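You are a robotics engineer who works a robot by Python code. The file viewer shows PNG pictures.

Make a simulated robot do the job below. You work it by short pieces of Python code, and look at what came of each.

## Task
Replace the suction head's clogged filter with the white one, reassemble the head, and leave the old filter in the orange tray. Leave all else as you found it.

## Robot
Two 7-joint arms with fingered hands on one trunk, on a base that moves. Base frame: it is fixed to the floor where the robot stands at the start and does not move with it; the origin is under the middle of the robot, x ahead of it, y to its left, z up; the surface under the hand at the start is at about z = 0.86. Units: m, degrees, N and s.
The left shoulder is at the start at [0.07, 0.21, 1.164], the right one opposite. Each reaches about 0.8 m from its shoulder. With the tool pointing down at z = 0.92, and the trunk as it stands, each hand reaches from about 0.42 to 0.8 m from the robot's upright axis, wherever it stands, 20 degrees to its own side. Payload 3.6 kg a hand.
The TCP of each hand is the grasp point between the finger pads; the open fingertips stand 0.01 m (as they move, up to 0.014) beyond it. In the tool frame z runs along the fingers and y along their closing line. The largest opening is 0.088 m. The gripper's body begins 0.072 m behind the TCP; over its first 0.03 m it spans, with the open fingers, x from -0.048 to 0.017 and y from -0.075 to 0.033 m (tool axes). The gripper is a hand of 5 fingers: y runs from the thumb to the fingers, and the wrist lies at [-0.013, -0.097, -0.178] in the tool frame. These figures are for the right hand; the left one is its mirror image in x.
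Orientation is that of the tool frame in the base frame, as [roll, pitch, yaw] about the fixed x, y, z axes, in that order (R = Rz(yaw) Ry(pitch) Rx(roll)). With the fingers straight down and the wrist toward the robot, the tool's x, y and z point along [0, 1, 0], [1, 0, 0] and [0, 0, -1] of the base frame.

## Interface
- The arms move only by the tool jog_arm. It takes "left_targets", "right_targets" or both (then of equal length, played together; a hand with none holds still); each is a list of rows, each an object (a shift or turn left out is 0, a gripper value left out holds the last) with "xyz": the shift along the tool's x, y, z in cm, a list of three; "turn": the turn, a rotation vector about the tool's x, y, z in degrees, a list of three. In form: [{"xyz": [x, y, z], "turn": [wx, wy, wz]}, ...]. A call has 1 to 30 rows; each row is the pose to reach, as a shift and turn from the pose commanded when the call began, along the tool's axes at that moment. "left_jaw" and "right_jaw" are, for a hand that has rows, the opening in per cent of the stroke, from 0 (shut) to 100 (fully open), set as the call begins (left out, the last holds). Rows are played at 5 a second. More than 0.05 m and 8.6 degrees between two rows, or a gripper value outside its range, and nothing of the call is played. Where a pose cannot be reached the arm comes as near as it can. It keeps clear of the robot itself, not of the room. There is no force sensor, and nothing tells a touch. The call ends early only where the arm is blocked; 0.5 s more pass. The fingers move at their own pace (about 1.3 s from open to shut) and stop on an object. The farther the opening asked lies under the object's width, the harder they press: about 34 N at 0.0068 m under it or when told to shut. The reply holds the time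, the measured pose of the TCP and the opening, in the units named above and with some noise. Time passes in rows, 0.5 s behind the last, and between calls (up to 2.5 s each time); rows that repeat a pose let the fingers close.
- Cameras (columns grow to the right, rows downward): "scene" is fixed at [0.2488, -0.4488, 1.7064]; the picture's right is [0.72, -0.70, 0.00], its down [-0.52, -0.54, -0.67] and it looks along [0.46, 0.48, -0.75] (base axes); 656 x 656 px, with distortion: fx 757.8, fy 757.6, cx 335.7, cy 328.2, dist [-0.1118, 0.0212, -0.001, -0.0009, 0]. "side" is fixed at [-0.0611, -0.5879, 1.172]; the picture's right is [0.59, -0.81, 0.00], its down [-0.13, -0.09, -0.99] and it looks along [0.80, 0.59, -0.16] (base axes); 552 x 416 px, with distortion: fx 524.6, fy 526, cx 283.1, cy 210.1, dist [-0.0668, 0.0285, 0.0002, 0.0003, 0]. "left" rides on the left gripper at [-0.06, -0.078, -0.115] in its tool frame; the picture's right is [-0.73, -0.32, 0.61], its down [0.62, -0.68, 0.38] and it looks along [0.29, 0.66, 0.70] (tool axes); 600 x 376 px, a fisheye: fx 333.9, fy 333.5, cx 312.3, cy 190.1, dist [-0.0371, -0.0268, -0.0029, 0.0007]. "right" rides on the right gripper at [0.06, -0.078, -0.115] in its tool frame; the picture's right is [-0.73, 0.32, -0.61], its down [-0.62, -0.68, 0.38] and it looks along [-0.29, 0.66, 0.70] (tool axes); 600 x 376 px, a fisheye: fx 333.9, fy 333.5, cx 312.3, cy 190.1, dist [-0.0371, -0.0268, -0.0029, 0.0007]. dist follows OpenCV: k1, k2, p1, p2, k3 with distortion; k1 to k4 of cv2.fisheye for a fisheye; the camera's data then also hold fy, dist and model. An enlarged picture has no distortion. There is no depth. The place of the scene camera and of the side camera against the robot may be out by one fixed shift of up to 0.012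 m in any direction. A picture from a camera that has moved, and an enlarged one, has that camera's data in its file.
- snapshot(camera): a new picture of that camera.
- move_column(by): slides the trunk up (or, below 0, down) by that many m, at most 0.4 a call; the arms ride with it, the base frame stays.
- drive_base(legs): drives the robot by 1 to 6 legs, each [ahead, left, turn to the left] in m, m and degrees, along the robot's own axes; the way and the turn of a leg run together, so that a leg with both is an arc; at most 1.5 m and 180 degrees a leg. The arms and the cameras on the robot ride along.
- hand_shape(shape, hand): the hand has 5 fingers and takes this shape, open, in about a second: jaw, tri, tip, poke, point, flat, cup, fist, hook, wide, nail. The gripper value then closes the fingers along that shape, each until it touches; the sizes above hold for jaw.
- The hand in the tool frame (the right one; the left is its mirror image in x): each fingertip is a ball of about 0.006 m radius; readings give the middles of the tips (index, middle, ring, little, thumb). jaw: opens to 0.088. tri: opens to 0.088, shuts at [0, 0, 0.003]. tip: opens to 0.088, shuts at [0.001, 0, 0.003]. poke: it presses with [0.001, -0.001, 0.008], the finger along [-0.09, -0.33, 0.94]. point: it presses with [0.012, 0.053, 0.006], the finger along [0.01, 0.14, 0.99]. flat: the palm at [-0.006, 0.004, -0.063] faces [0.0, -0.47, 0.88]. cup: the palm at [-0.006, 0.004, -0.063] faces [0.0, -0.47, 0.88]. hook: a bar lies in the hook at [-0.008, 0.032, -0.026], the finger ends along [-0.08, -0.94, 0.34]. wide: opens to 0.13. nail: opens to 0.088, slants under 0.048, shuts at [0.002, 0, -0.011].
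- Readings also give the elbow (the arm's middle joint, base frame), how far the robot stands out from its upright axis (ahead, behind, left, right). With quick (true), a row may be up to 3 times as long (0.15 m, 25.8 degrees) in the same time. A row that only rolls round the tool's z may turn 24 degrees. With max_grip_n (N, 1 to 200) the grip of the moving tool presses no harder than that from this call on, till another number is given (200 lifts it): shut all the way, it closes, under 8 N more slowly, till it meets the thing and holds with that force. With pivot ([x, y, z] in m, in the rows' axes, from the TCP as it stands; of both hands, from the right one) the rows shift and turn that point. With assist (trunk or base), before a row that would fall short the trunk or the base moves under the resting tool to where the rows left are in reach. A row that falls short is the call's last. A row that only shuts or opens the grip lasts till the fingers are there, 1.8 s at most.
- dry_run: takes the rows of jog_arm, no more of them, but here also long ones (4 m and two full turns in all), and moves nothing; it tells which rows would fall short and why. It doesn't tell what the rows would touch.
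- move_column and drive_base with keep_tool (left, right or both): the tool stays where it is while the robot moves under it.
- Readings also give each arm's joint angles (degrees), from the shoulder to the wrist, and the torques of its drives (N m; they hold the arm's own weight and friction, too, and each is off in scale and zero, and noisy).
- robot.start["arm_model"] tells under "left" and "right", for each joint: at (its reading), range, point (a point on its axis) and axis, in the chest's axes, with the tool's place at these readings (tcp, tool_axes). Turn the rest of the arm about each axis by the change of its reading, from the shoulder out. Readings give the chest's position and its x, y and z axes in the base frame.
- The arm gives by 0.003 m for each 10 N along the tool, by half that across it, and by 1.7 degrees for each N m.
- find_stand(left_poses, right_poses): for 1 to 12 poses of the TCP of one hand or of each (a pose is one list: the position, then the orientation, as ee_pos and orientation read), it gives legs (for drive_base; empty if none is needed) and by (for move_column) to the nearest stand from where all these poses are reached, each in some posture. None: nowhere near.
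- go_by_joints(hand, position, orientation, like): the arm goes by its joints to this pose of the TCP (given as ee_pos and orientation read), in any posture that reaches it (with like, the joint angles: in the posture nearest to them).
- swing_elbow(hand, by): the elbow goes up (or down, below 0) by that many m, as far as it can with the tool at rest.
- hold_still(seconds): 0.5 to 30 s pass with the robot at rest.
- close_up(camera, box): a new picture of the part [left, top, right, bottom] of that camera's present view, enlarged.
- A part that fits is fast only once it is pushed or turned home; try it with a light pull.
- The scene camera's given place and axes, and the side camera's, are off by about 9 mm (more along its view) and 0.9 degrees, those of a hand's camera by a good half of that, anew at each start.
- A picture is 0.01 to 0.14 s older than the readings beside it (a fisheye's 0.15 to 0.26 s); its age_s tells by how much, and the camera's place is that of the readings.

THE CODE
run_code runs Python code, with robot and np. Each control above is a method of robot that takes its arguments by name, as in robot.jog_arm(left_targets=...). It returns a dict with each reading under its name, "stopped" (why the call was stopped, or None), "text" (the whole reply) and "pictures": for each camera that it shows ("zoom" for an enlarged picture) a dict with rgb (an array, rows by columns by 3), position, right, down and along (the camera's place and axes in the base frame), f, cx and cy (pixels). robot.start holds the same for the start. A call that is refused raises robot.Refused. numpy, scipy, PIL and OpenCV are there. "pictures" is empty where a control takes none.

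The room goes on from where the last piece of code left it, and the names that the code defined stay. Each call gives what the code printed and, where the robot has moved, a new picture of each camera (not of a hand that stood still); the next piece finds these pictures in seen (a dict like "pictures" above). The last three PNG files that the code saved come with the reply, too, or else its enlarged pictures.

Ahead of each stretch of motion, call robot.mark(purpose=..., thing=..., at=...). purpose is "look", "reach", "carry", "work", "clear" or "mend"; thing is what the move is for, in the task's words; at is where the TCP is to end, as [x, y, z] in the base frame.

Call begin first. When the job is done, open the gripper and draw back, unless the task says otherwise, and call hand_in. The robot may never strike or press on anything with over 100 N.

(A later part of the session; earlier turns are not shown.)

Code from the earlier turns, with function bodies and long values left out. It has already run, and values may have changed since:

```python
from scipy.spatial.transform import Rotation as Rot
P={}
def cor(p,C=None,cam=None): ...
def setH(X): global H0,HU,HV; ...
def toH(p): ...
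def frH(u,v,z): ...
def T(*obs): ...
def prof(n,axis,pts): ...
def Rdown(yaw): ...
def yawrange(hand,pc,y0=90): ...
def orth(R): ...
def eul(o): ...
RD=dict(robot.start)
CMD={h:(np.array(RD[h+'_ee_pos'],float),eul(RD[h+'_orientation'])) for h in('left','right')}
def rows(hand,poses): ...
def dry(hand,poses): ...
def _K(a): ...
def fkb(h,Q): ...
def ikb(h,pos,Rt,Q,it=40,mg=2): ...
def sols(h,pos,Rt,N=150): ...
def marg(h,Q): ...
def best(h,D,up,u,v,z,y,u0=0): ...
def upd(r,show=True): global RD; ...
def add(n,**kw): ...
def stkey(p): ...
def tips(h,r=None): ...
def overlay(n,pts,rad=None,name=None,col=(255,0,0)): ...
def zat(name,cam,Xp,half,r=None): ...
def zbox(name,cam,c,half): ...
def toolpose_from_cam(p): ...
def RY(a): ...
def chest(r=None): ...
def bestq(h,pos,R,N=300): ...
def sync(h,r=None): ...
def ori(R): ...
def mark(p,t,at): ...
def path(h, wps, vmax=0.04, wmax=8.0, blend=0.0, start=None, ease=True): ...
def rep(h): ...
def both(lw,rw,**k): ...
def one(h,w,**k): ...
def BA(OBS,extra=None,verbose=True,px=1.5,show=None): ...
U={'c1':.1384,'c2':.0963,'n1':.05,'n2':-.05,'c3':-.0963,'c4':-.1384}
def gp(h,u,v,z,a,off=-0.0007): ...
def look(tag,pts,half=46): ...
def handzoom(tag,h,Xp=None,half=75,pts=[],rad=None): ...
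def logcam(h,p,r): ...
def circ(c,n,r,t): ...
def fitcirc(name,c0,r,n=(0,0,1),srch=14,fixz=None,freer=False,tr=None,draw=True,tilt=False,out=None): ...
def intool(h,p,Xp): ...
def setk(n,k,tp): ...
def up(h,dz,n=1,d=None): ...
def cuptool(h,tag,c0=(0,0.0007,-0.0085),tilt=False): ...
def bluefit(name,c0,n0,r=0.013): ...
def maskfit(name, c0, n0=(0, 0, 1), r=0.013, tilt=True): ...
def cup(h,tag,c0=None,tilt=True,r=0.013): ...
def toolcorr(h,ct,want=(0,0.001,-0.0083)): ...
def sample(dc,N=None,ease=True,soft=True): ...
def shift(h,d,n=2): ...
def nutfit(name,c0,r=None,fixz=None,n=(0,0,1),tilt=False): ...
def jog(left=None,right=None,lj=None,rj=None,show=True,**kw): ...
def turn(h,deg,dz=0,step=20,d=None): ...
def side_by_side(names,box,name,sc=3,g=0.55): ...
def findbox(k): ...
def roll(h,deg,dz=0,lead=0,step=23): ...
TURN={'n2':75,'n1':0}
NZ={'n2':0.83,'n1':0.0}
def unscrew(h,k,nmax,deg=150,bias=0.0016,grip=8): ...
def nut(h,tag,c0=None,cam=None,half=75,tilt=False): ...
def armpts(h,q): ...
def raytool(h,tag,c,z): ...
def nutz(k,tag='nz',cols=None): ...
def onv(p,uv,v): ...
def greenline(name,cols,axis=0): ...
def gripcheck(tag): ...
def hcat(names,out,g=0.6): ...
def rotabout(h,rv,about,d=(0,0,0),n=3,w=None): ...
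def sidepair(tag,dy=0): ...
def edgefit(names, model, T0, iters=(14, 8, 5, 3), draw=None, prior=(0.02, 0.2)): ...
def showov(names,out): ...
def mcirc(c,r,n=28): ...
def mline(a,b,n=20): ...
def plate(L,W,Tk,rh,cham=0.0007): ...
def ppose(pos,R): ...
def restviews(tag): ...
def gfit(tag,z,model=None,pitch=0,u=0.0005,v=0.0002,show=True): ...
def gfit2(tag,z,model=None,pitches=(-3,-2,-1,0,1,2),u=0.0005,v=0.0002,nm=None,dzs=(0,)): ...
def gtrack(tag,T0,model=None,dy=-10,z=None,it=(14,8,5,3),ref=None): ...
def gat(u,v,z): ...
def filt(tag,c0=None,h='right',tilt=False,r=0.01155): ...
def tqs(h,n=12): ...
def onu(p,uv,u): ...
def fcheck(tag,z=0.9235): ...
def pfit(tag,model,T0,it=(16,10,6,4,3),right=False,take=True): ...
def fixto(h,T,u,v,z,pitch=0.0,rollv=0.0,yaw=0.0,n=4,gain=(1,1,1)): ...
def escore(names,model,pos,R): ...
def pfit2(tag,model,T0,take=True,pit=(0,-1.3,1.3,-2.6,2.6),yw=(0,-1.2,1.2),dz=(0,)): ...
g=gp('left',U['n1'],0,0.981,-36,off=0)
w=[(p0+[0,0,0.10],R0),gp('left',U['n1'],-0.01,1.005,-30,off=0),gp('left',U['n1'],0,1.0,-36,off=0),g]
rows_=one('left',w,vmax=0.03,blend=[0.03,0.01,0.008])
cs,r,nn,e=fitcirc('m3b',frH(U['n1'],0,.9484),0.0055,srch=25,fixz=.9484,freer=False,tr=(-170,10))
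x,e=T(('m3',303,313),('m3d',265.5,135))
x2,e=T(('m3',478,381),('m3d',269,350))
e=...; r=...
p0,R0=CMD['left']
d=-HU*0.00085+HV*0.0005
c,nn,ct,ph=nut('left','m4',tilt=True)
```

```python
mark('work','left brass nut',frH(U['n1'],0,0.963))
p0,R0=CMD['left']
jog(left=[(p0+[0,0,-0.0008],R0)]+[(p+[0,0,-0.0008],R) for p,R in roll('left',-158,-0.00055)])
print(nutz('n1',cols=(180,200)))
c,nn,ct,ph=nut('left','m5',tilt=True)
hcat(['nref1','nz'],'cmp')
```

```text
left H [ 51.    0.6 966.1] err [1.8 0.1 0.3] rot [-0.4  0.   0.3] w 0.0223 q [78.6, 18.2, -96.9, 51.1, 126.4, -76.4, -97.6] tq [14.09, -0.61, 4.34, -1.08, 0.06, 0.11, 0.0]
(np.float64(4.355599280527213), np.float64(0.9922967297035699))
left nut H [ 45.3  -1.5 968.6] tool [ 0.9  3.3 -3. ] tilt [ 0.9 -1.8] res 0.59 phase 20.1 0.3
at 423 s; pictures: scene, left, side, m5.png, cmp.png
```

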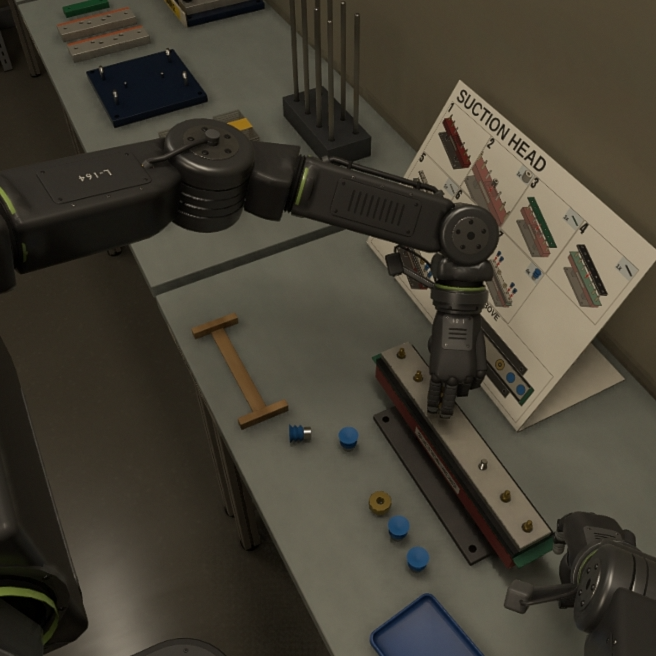

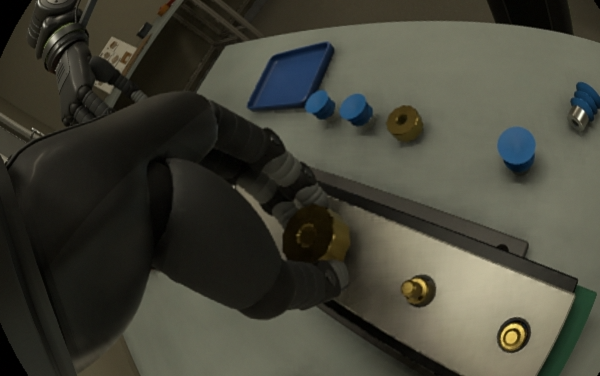

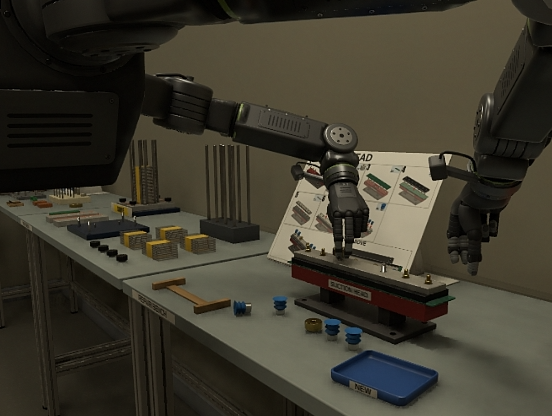

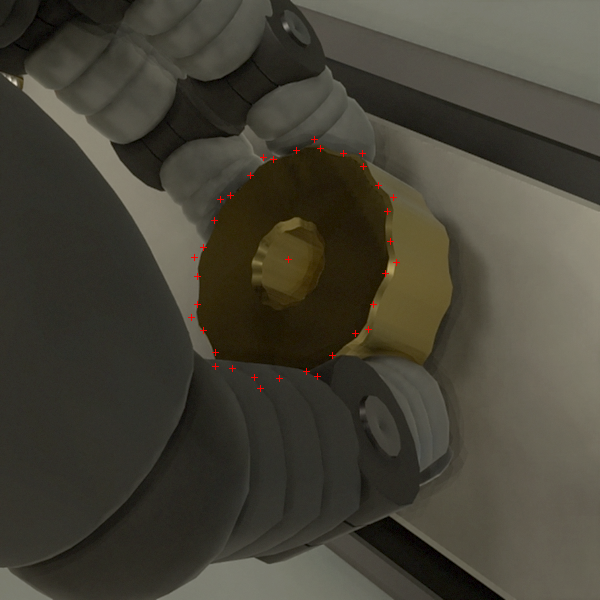

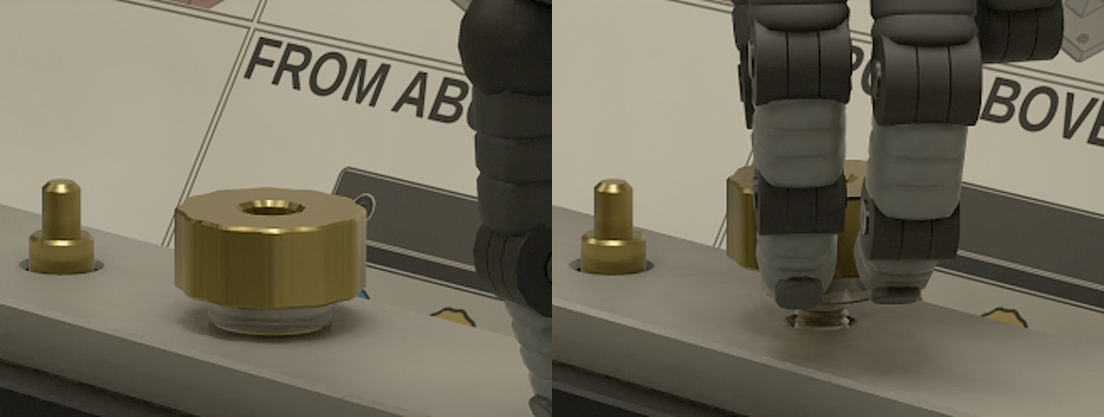

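```python
NZ['n1']=4.36; TURN['n1']=158
def screw(h,k,nmax,deg,cols,grip=8,bias=0.0005,stop=0.3):
    for i in range(nmax):
        dz=0.963+max(NZ[k],0)/1000-CMD[h][0][2]
        jog(**{h:roll(h,deg,dz,lead=1),h[0]+'j':46},show=False)
        jog(**{h:up(h,0),h[0]+'j':0},max_grip_n=grip,show=False)
        r=jog(**{h:roll(h,-deg,-0.00125*deg/360-bias)},show=False); TURN[k]+=deg
        z,s=nutz(k,cols=cols); Rm=eul(RD[h+'_orientation'])
        print(k,'turn',TURN[k],'z',round(z,2),round(s,3),'w',RD[h+'_width'],'err',((toH(RD[h+'_ee_pos'])-toH(CMD[h][0]))*1000).round(1),'rot',Rot.from_matrix(Rm@CMD[h][1].T).as_rotvec(degrees=True).round(1))
        d=NZ[k]-z; NZ[k]=z
        if r['stopped'] or d>0.95 or d<0.25 or s<0.85 or z<stop: return 'check'
    return 'more'
print(screw('left','n1',3,158,(180,200)))
hcat(['nref1','nz'],'cmp')
```

```text
n1 turn 316 z 3.72 0.993 w 0.0203 err [ 2.4 -0.5  0.4] rot [-0.3  0.   0.3]
n1 turn 474 z 3.33 0.994 w 0.022 err [ 2.  -0.2 -0.7] rot [-0.1  0.   0.1]
n1 turn 632 z 3.09 0.954 w 0.0199 err [ 0.2 -0.9 -0.1] rot [-0.4 -0.2 -0. ]
check
at 447 s; pictures: scene, side, cmp.png
```

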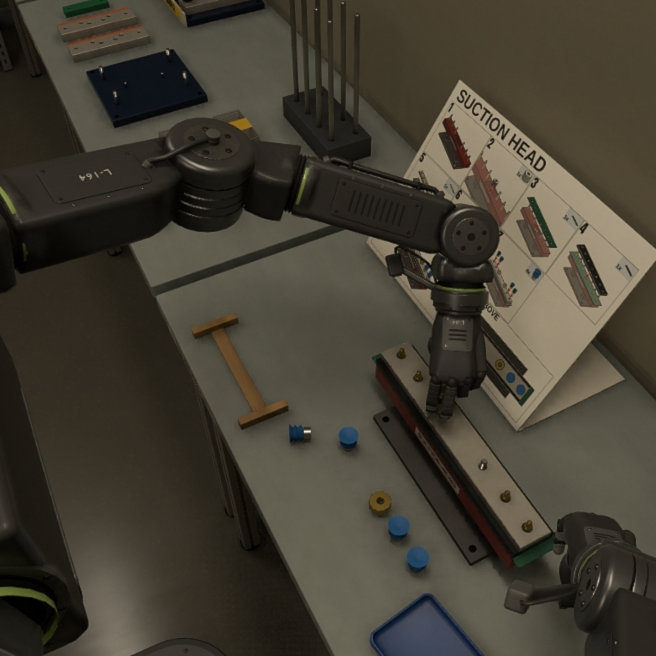

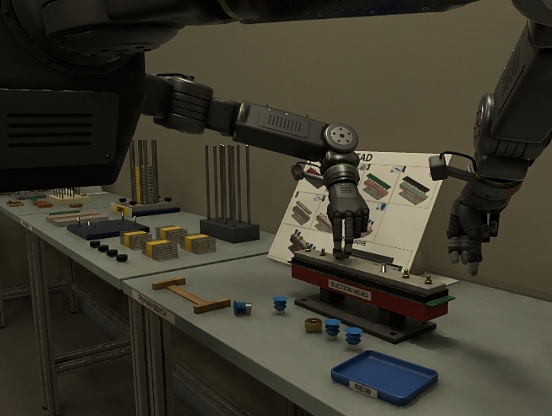

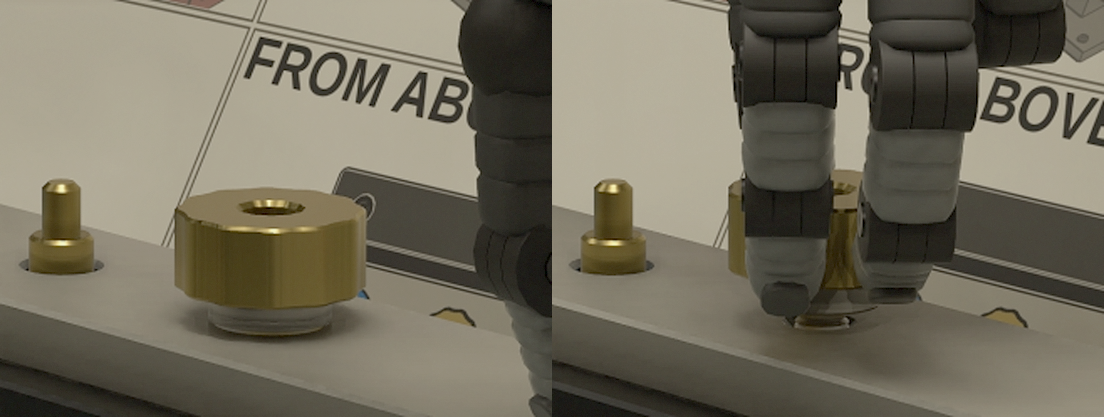

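```python
print(nutz('n1',cols=(178,188)),nutz('n1',cols=(285,300)))
def screw(h,k,nmax,deg,cols,grip=8,bias=0.0005,stop=0.3):
    for i in range(nmax):
        dz=0.963+max(NZ[k],0)/1000-CMD[h][0][2]
        jog(**{h:roll(h,deg,dz,lead=1),h[0]+'j':46},show=False)
        jog(**{h:up(h,0),h[0]+'j':0},max_grip_n=grip,show=False)
        r=jog(**{h:roll(h,-deg,-0.00125*deg/360-bias)},show=False); TURN[k]+=deg
        ms=[nutz(k,cols=c) for c in cols]; z,s=max(ms,key=lambda a:a[1]); Rm=eul(RD[h+'_orientation'])
        print(k,'turn',TURN[k],'z',np.round(ms,2).tolist(),'w',RD[h+'_width'],'err',((toH(RD[h+'_ee_pos'])-toH(CMD[h][0]))*1000).round(1),'rot',Rot.from_matrix(Rm@CMD[h][1].T).as_rotvec(degrees=True).round(1))
        d=NZ[k]-z; NZ[k]=z
        if r['stopped'] or d>1.1 or d<0.1 or s<0.85 or z<stop: return 'check'
    return 'more'
NZ['n1']=3.03
print(screw('left','n1',5,158,[(178,188),(180,200)],stop=0.55))
hcat(['nref1','nz'],'cmp')
```

```text
(np.float64(2.5013967819390235), np.float64(0.9872311695764928)) (np.float64(2.827957974335981), np.float64(0.9755463086479464))
n1 turn 790 z [[2.01, 0.99], [2.21, 0.99]] w 0.0213 err [ 2.6 -0.2  0.2] rot [-0.6  0.   0.2]
n1 turn 948 z [[1.48, 0.99], [1.72, 0.99]] w 0.0196 err [ 0.1 -0.8 -0.4] rot [-0.4  0.2  0.3]
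n1 turn 1106 z [[0.92, 0.99], [1.44, 0.96]] w 0.0185 err [ 0.8 -1.3  0.1] rot [-0.2  0.1  0.2]
n1 turn 1264 z [[0.39, 0.99], [0.77, 0.99]] w 0.0205 err [ 1.4 -0.6  0.4] rot [-0.2 -0.1 -0.1]
n1 turn 1422 z [[-0.09, 0.99], [0.14, 0.99]] w 0.0196 err [ 2.4 -1.9  0.7] rot [-0.3  0.3  0.1]
check
at 487 s; pictures: scene, side, cmp.png
```

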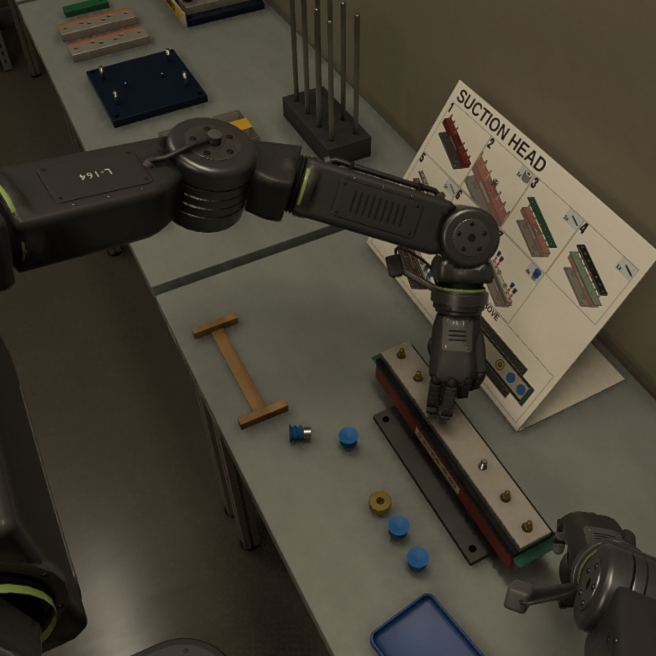

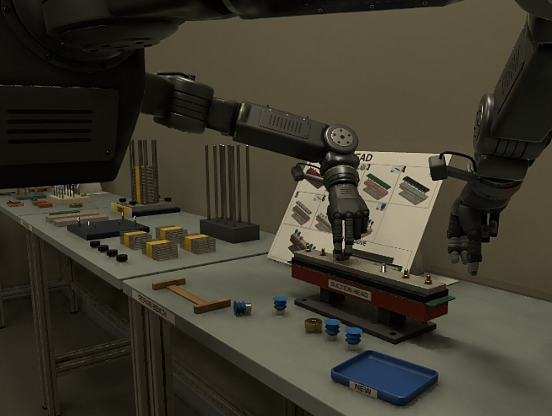

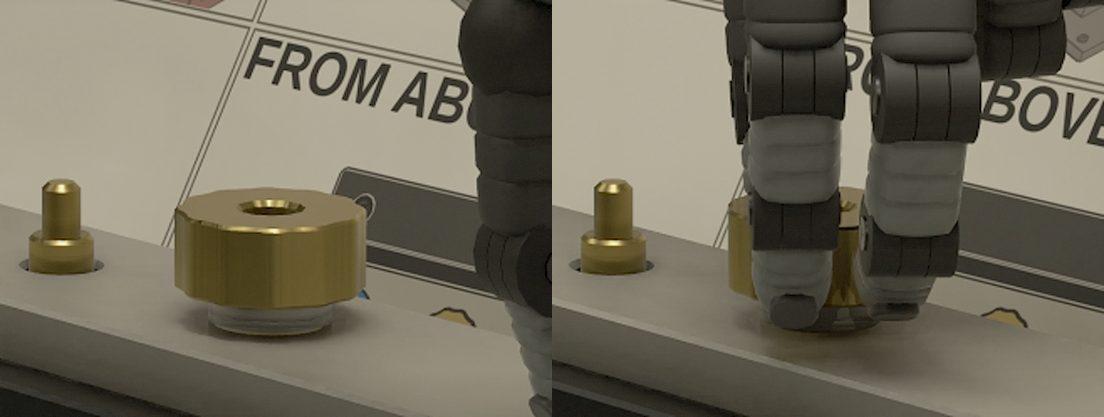

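```python
def phase(h,k,tag,z=0.966):
    zat(tag,h,frH(U[k],0,z),75)
    c,nn,e=maskfit(tag,CMD[h][0]+CMD[h][1]@np.array([0,0.001,-0.003]),r=0.01345,tilt=False)
    c,r2,nn,e,ph,hm=nutfit(tag,c,r=0.01345,fixz=c[2])
    return round(ph,1),hm[12],round(e,2)
print('before',phase('left','n1','m6'))
jog(left=roll('left',88,0.963-CMD['left'][0][2],lead=1),lj=46,show=False)
print('open',phase('left','n1','m7'))
jog(left=up('left',0,2),lj=0,max_grip_n=13,show=False)
print('shut',phase('left','n1','m8'))
for i in range(3):
    p,R=CMD['left']; Rn=Rot.from_euler('z',-20,degrees=True).as_matrix()@R
    jog(left=[(p+[0,0,-0.0001],Rn)]*2)
    print(i,phase('left','n1','m9%d'%i),nutz('n1',cols=(178,188)))
```

```text
before (np.float64(3.4), np.float64(0.31), 0.5)
open (np.float64(3.0), np.float64(0.27), 1.0)
shut (np.float64(4.3), np.float64(0.27), 0.6)
left H [ 49.4   0.6 962.6] err [ 0.3  0.1 -0.3] rot [-0.1 -0.1  0.3] w 0.0194 q [97.5, 29.1, -128.8, 90.5, 90.2, -18.0, 9.6] tq [13.91, 0.03, 5.56, -2.88, -0.25, 0.53, -0.02]
0 (np.float64(17.3), np.float64(0.28), 0.71) (np.float64(-0.0343490442410389), np.float64(0.9828488969555996))
left H [ 48.9   0.2 962.6] err [-0.2 -0.3 -0.2] rot [0.1 0.1 0.3] w 0.0193 q [84.3, 32.8, -107.8, 81.6, 111.9, -36.4, -38.6] tq [13.84, 1.07, 5.98, -2.1, -0.17, 0.29, -0.02]
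1 (np.float64(26.5), np.float64(0.19), 0.55) (np.float64(0.12717658340550442), np.float64(0.9742952570374095))
left H [ 50.3  -0.7 963.3] err [ 1.2 -1.2  0.6] rot [-0.4  0.   0.2] w 0.0196 q [78.6, 29.0, -98.1, 70.4, 120.5, -53.6, -67.2] tq [14.44, 0.32, 6.09, -1.29, 0.11, 0.22, 0.01]
2 (np.float64(2.2), np.float64(0.29), 0.84) (np.float64(-0.09054190755499729), np.float64(0.9850818310087398))
at 496 s; pictures: scene, left, side, m90.png, m91.png, m92.png
```

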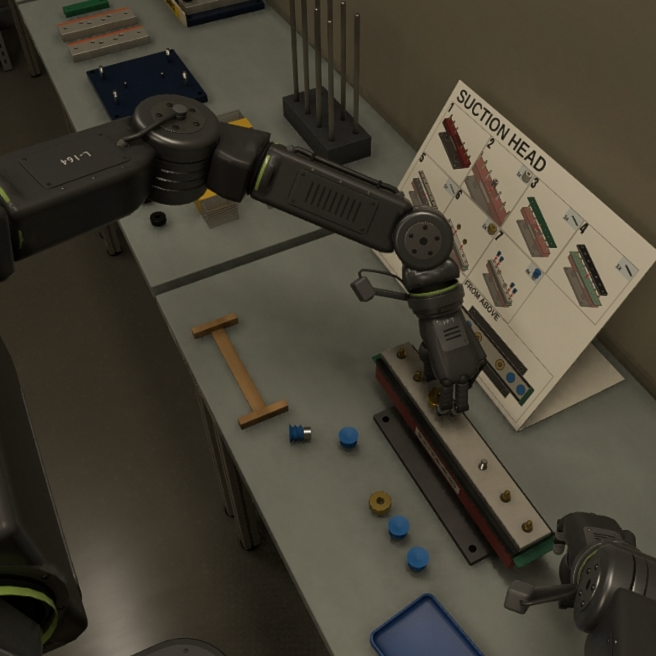

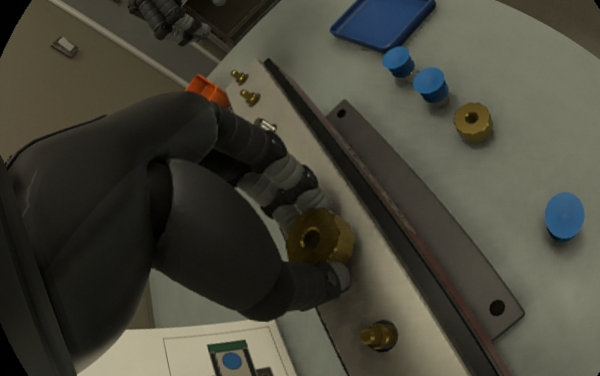

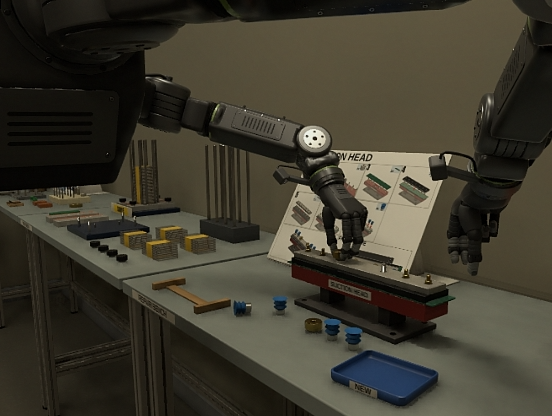

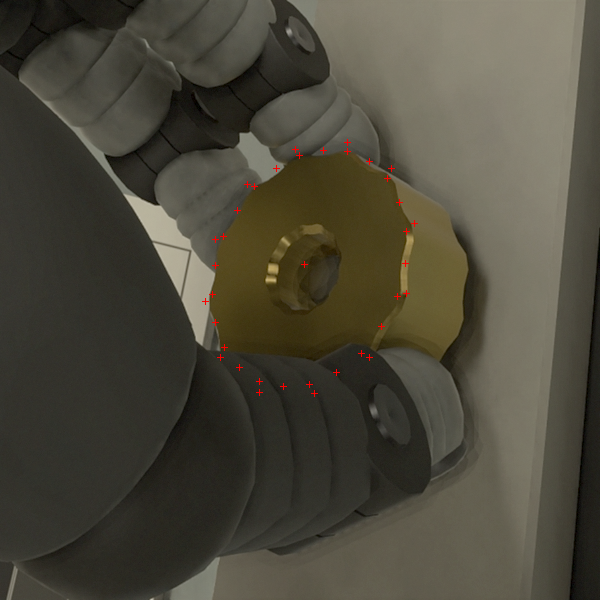

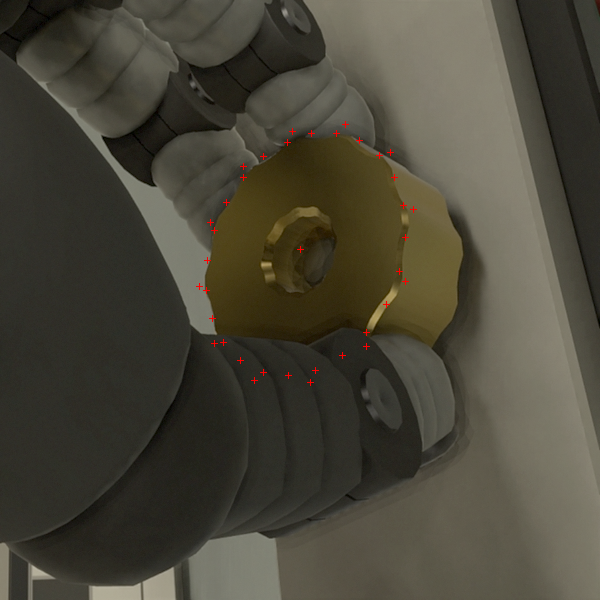

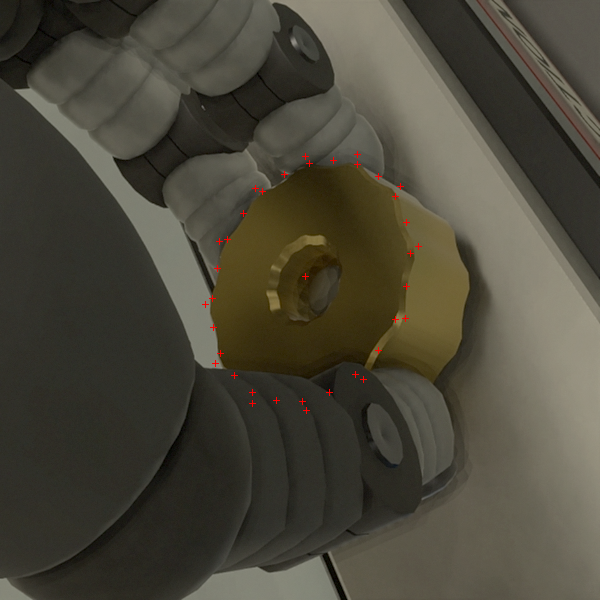

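```python
def tighten(h,k,n,ph0,step=20):
    ph=ph0
    for i in range(n):
        p,R=CMD[h]; Rn=Rot.from_euler('z',-step,degrees=True).as_matrix()@R
        jog(**{h:[(p+[0,0,-0.00007],Rn)]*2},show=False)
        q=phase(h,k,'tg'); mv=(ph-q[0]+4)%30-4; ph=q[0]
        print(i,'moved',round(mv,1),q,'w',RD[h+'_width'],'rot',Rot.from_matrix(eul(RD[h+'_orientation'])@CMD[h][1].T).as_rotvec(degrees=True).round(1),RD[h+'_joint torques'][4:])
        if mv<step*0.35: return ph,True
    return ph,False
ph,done=tighten('left','n1',2,2.2,step=14)
print(nutz('n1',cols=(178,188)))
```

```text
0 moved 14.0 (np.float64(18.2), np.float64(0.31), 0.67) w 0.0189 rot [-0.1 -0.   0.2] [0.05, -0.02, 0.04]
1 moved 13.4 (np.float64(4.8), np.float64(0.36), 0.63) w 0.0161 rot [-0.  -0.1 -0. ] [0.53, -0.11, 0.09]
(np.float64(-0.4599652181821995), np.float64(0.9813177711382749))
at 498 s; pictures: scene, left, side, tg.png
```

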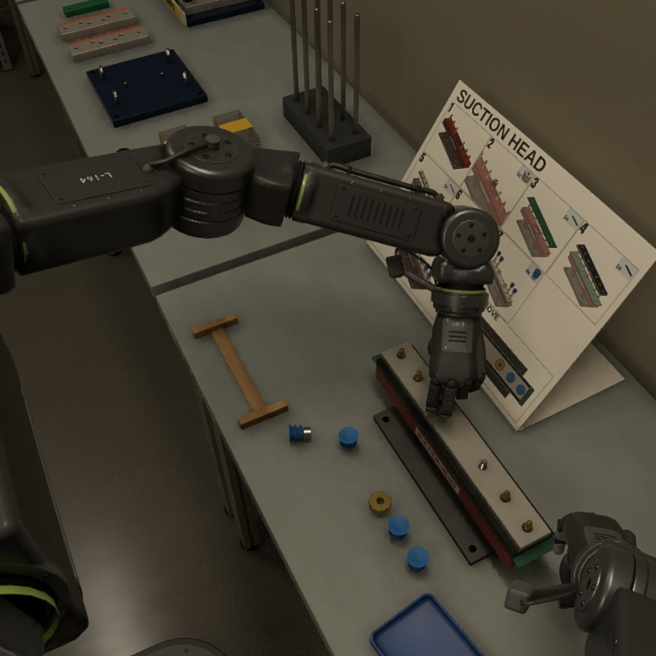

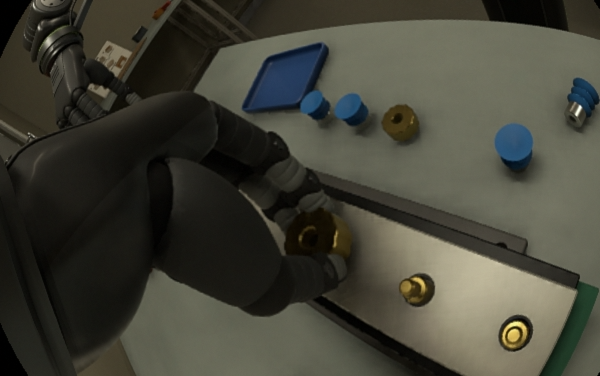

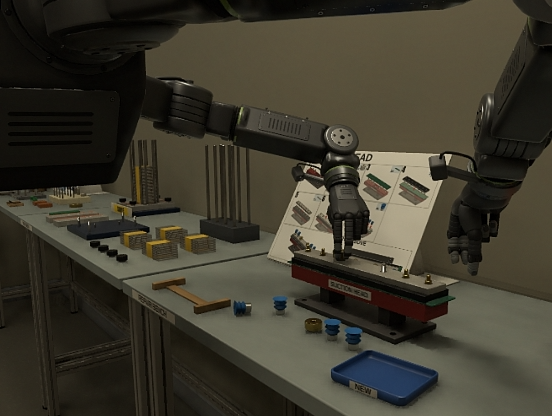

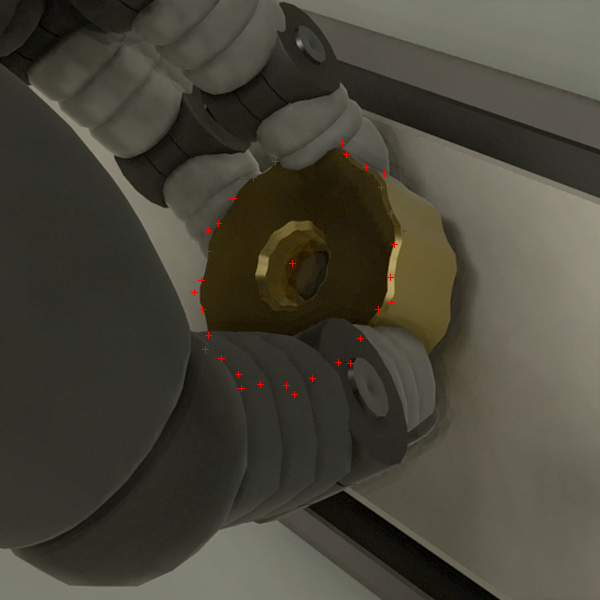

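```python
jog(left=roll('left',100,0.9628-CMD['left'][0][2],lead=1),lj=46,show=False)
print('open',phase('left','n1','m7'),nutz('n1',cols=(178,188)),nutz('n1',cols=(315,345)),nutz('n1',cols=(250,290)))
hcat(['nref1','nz'],'cmp')
jog(left=up('left',0,2),lj=0,max_grip_n=12,show=False)
q=phase('left','n1','m8'); print('shut',q)
ph,done=tighten('left','n1',5,q[0],step=20)
print(done,nutz('n1',cols=(178,188)))
```

```text
open (np.float64(5.2), np.float64(0.24), 0.93) (np.float64(-0.4624538819951733), np.float64(0.9805956691487145)) (np.float64(-0.045834972892876726), np.float64(0.9952706129171892)) (np.float64(0.03529053867998001), np.float64(0.9880388325791138))
shut (np.float64(5.4), np.float64(0.26), 0.46)
0 moved 5.2 (np.float64(0.2), np.float64(0.36), 0.77) w 0.0161 rot [-0.  -0.1 -0.1] [-0.26, 0.89, 0.18]
True (np.float64(-1.5015694819956795), np.float64(0.2747854853138532))
at 504 s; pictures: scene, left, side, cmp.png, m8.png, tg.png
```

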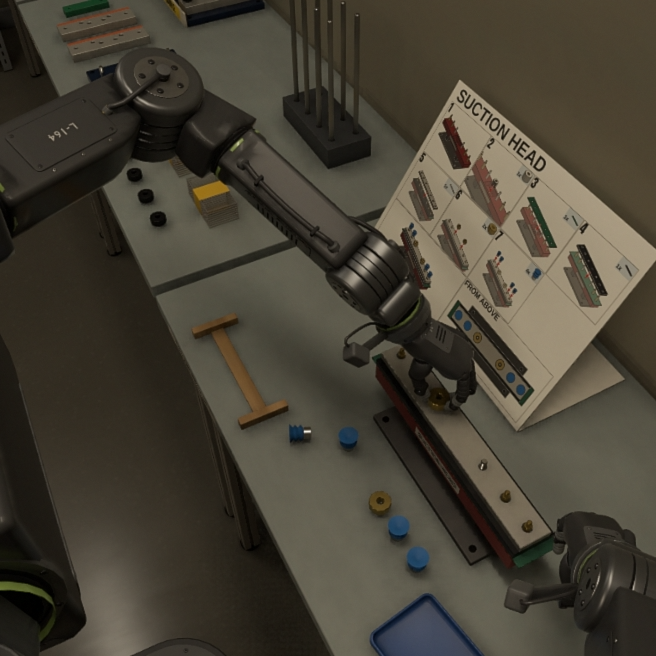

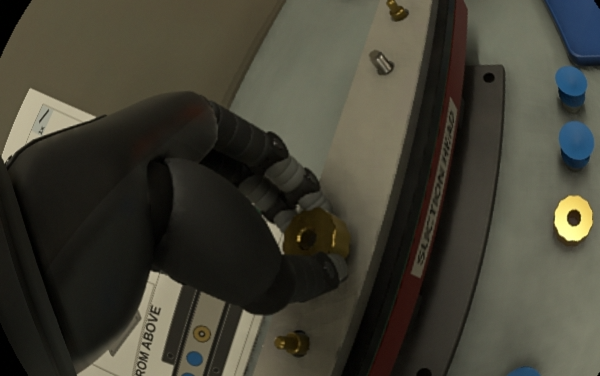

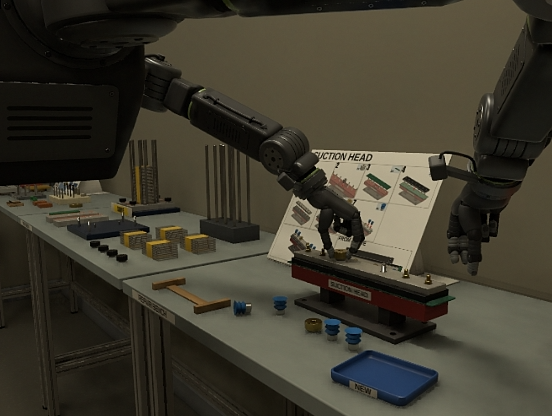

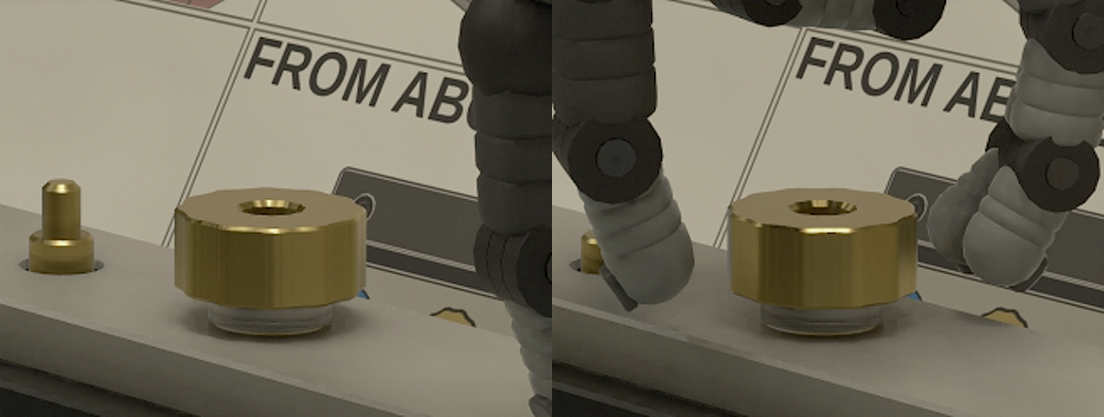

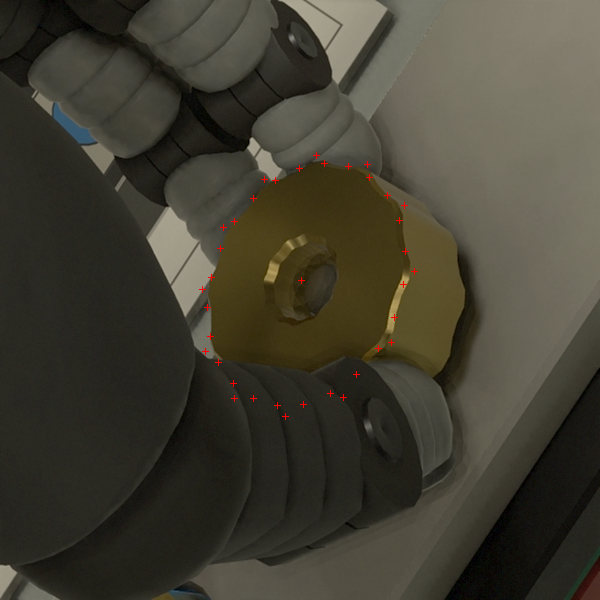

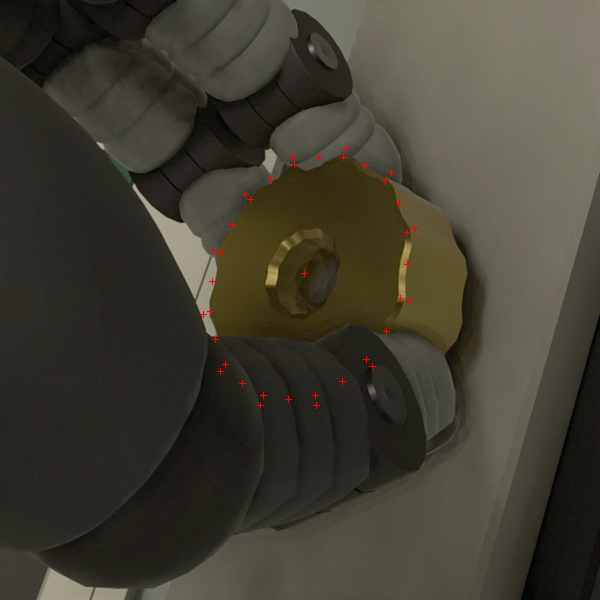

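```python
ph,done=tighten('left','n1',1,ph,step=18)
print(done); print([k for k in P if k.startswith('n') or k.startswith('u')][:60])
```

```text
0 moved 16.9 (np.float64(13.3), np.float64(0.26), 0.58) w 0.0155 rot [ 0.3 -0.  -0.1] [-0.15, 1.0, 0.14]
False
['n1r', 'n1l', 'n2r', 'nref2', 'nref1', 'n3r', 'n3d', 'n3e', 'n3l', 'n3rr', 'n4r', 'n5r', 'n5d', 'nz', 'n6r', 'n7r', 'n8r', 'n9r', 'n9d', 'n10r', 'n10d', 'n11r', 'n11d', 'n1s']
at 505 s; pictures: scene, left, side, tg.png
```

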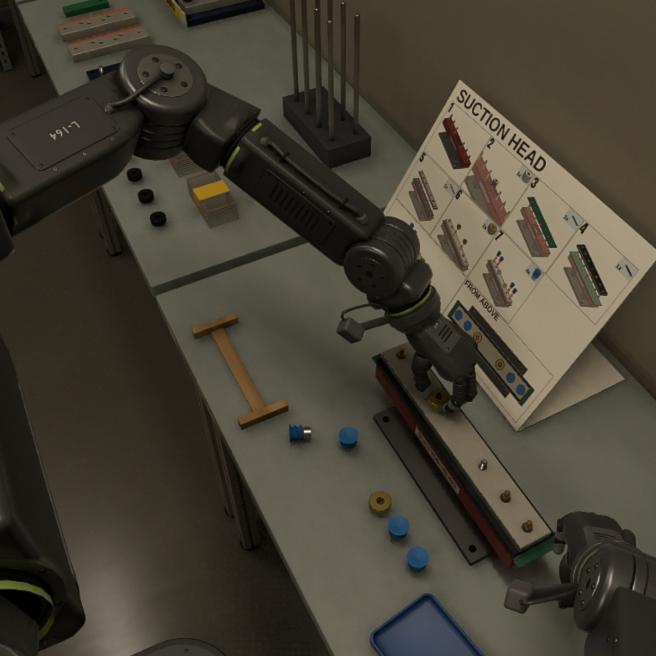

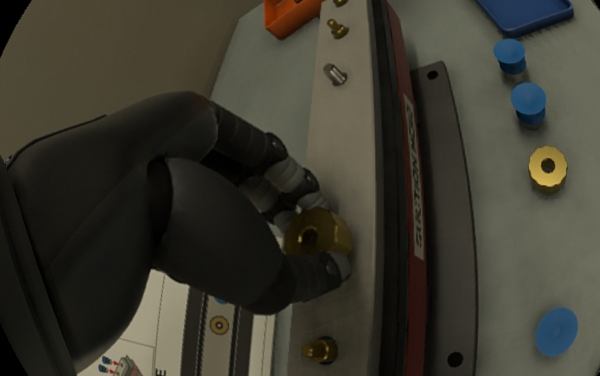

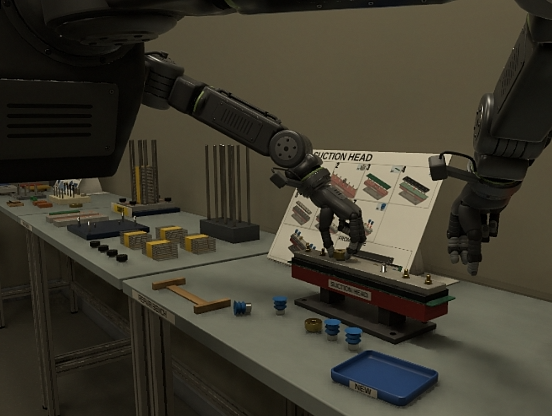

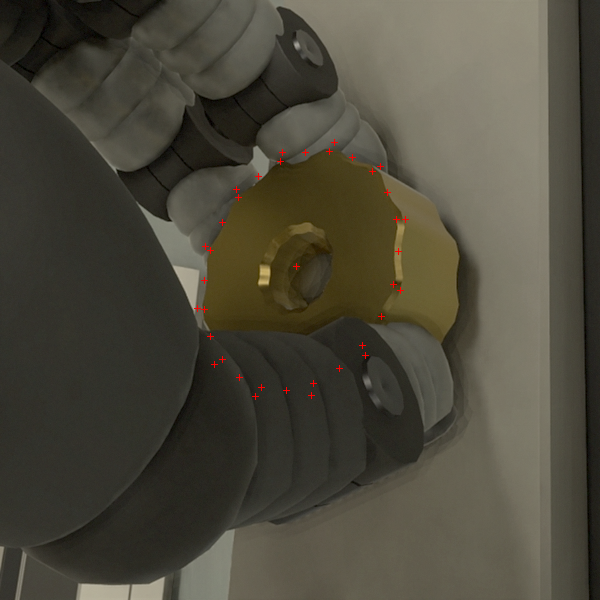

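```python
ph,done=tighten('left','n1',3,ph,step=18)
print(done,nutz('n1',cols=(178,188)),nutz('n1',cols=(315,345)),nutz('n1',cols=(250,290)))
hcat(['nref1','nz'],'cmp')
```

```text
0 moved 15.4 (np.float64(27.9), np.float64(0.35), 0.64) w 0.0157 rot [ 0.1 -0.  -0. ] [0.24, 0.98, 0.1]
1 moved 17.5 (np.float64(10.4), np.float64(0.24), 0.48) w 0.015 rot [-0.4 -0.1  0.2] [0.66, 0.47, -0.01]
2 moved 14.2 (np.float64(26.2), np.float64(0.32), 0.45) w 0.015 rot [-0.3  0.1  0.5] [0.86, 0.07, -0.03]
False (np.float64(-0.4372329011383225), np.float64(0.9904449603814056)) (np.float64(7.296161297551824), np.float64(0.4869262620302489)) (np.float64(5.4561488588113685), np.float64(0.43817079823523897))
at 508 s; pictures: scene, left, side, tg.png, cmp.png
```

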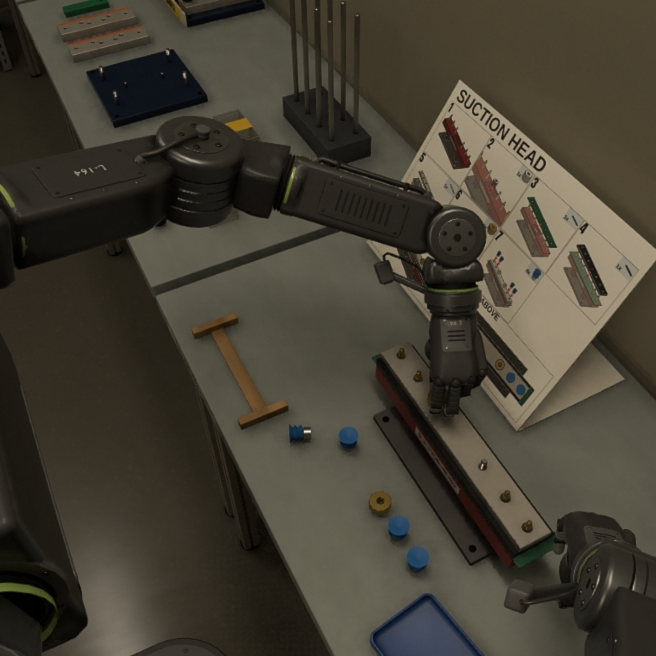

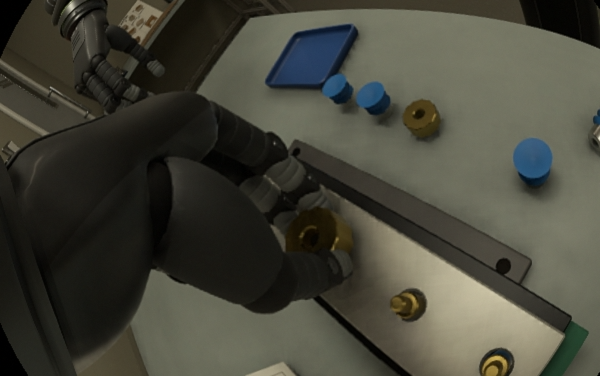

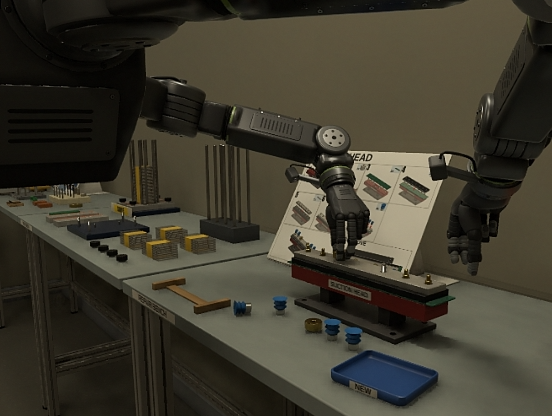

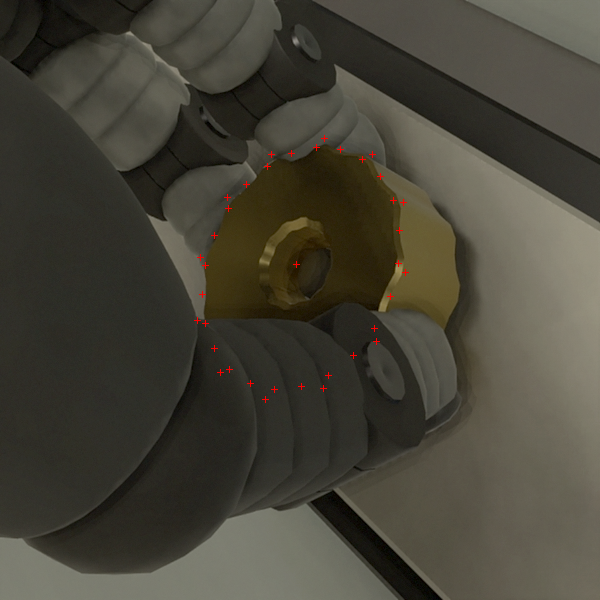

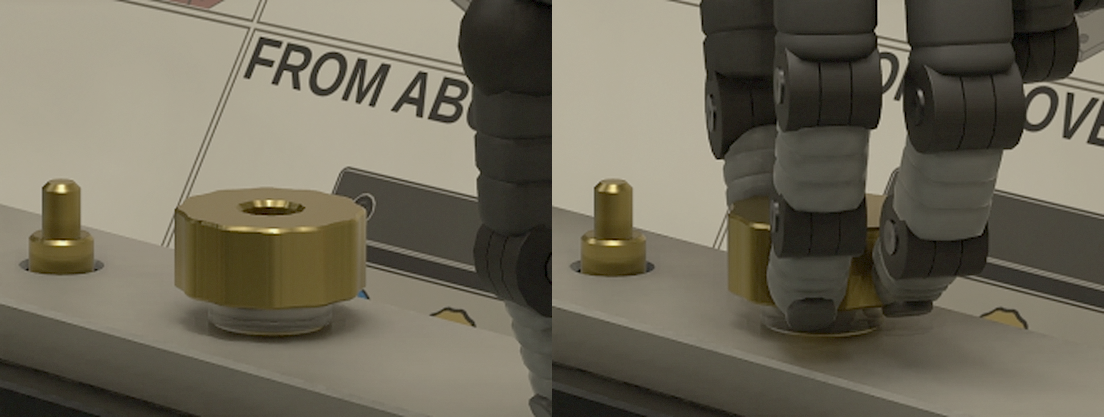

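```python
p0,R0=CMD['left']
mark('clear','left brass nut',p0+[0,0,0.05])
jog(left=[(p0,R0)]*3+[(p0+[0,0,0.006],R0),(p0+[0,0,0.02],R0),(p0+[0,0,0.024],R0)],lj=46)
zat('m10','left',frH(U['n1'],0,.966),70); c,nn,e=maskfit('m10',frH(U['n1'],0,.966),r=0.01345,tilt=False); print(nutfit('m10',c,r=0.01345,fixz=c[2])[3:5])
print([np.round(nutz('n1',cols=c),2) for c in [(178,188),(215,245),(250,290),(315,345)]])
hcat(['nref1','nz'],'cmp')
```

```text
left H [ 48.9  -0.3 985.9] err [-0.3 -0.8 -0.5] rot [-0.3 -0.  -0. ] w 0.041 q [78.7, 22.7, -93.1, 59.1, 122.7, -72.3, -86.6] tq [15.25, 0.45, 5.24, -0.53, 0.33, -0.1, 0.1]
(0.97568489110859, np.float64(29.276387873233567))
[array([-0.38,  0.99]), array([-0.1,  1. ]), array([-0.07,  0.98]), array([-0.15,  1.  ])]
at 511 s; pictures: scene, left, side, m10.png, cmp.png
```

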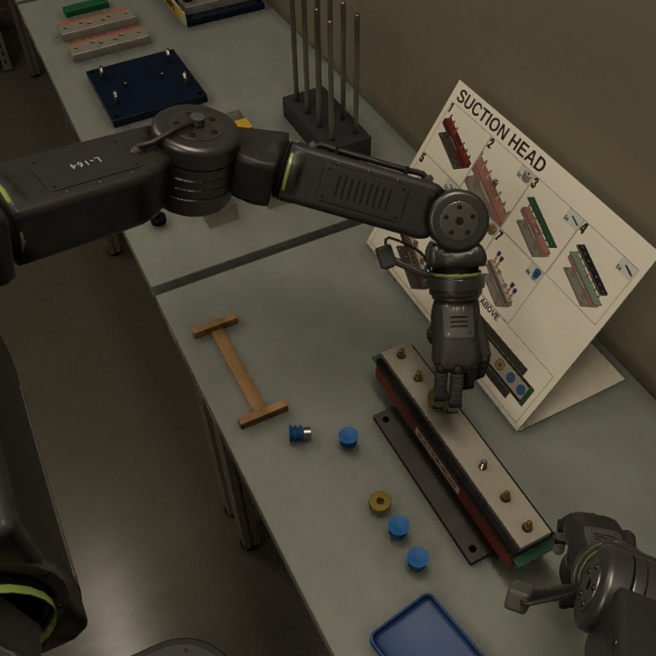

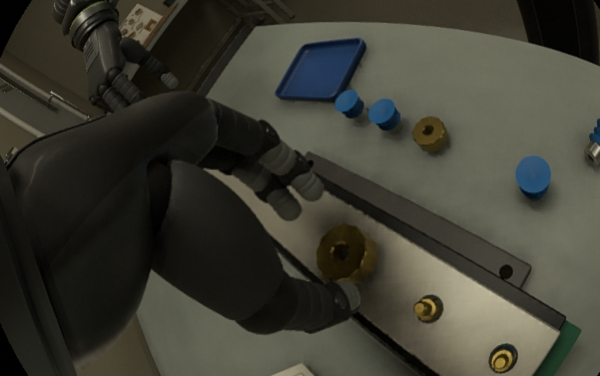

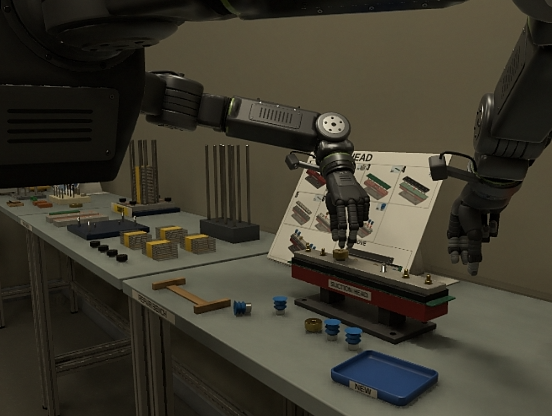

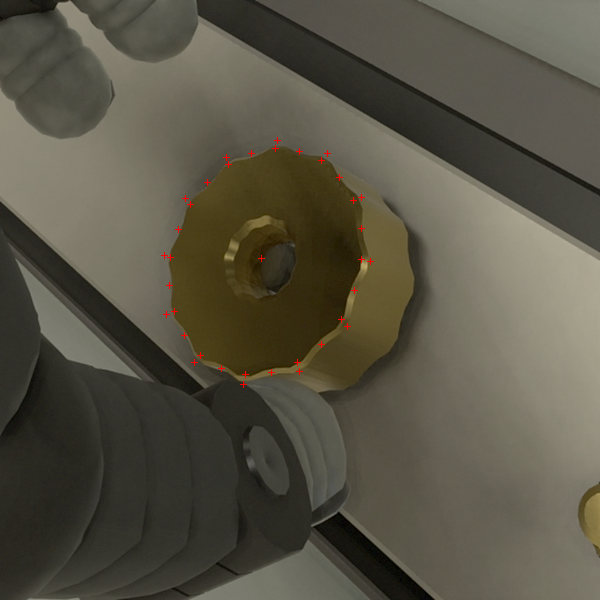

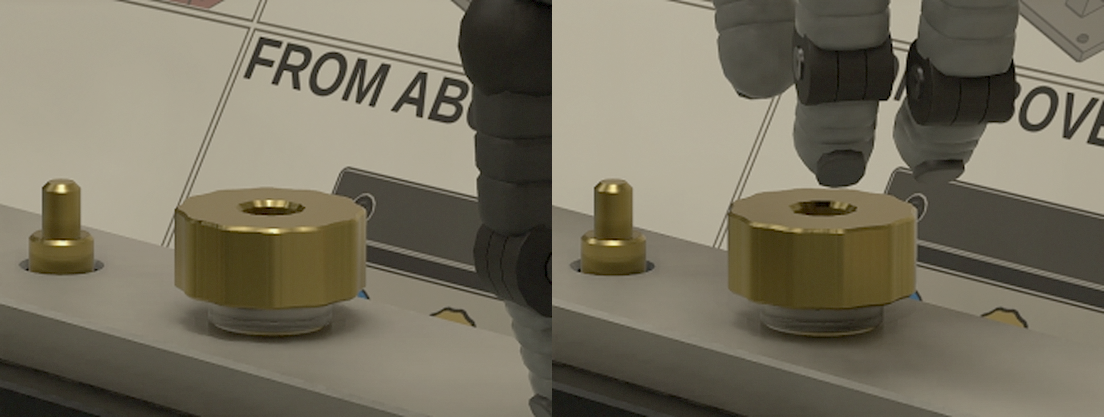

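```python
zat('c2s','scene',frH(.135,-.15,.872),20); zat('c2d','side',frH(.135,-.15,.872),16); zat('c2l','left',frH(.135,-.15,.872),40)
for n in('c2s','c2d','c2l'): overlay(n,[frH(.1407,-.163,.8726),frH(.130,-.1365,.871)])
```

```text
at 511 s; pictures: c2s.png, c2d.png, c2l.png
```

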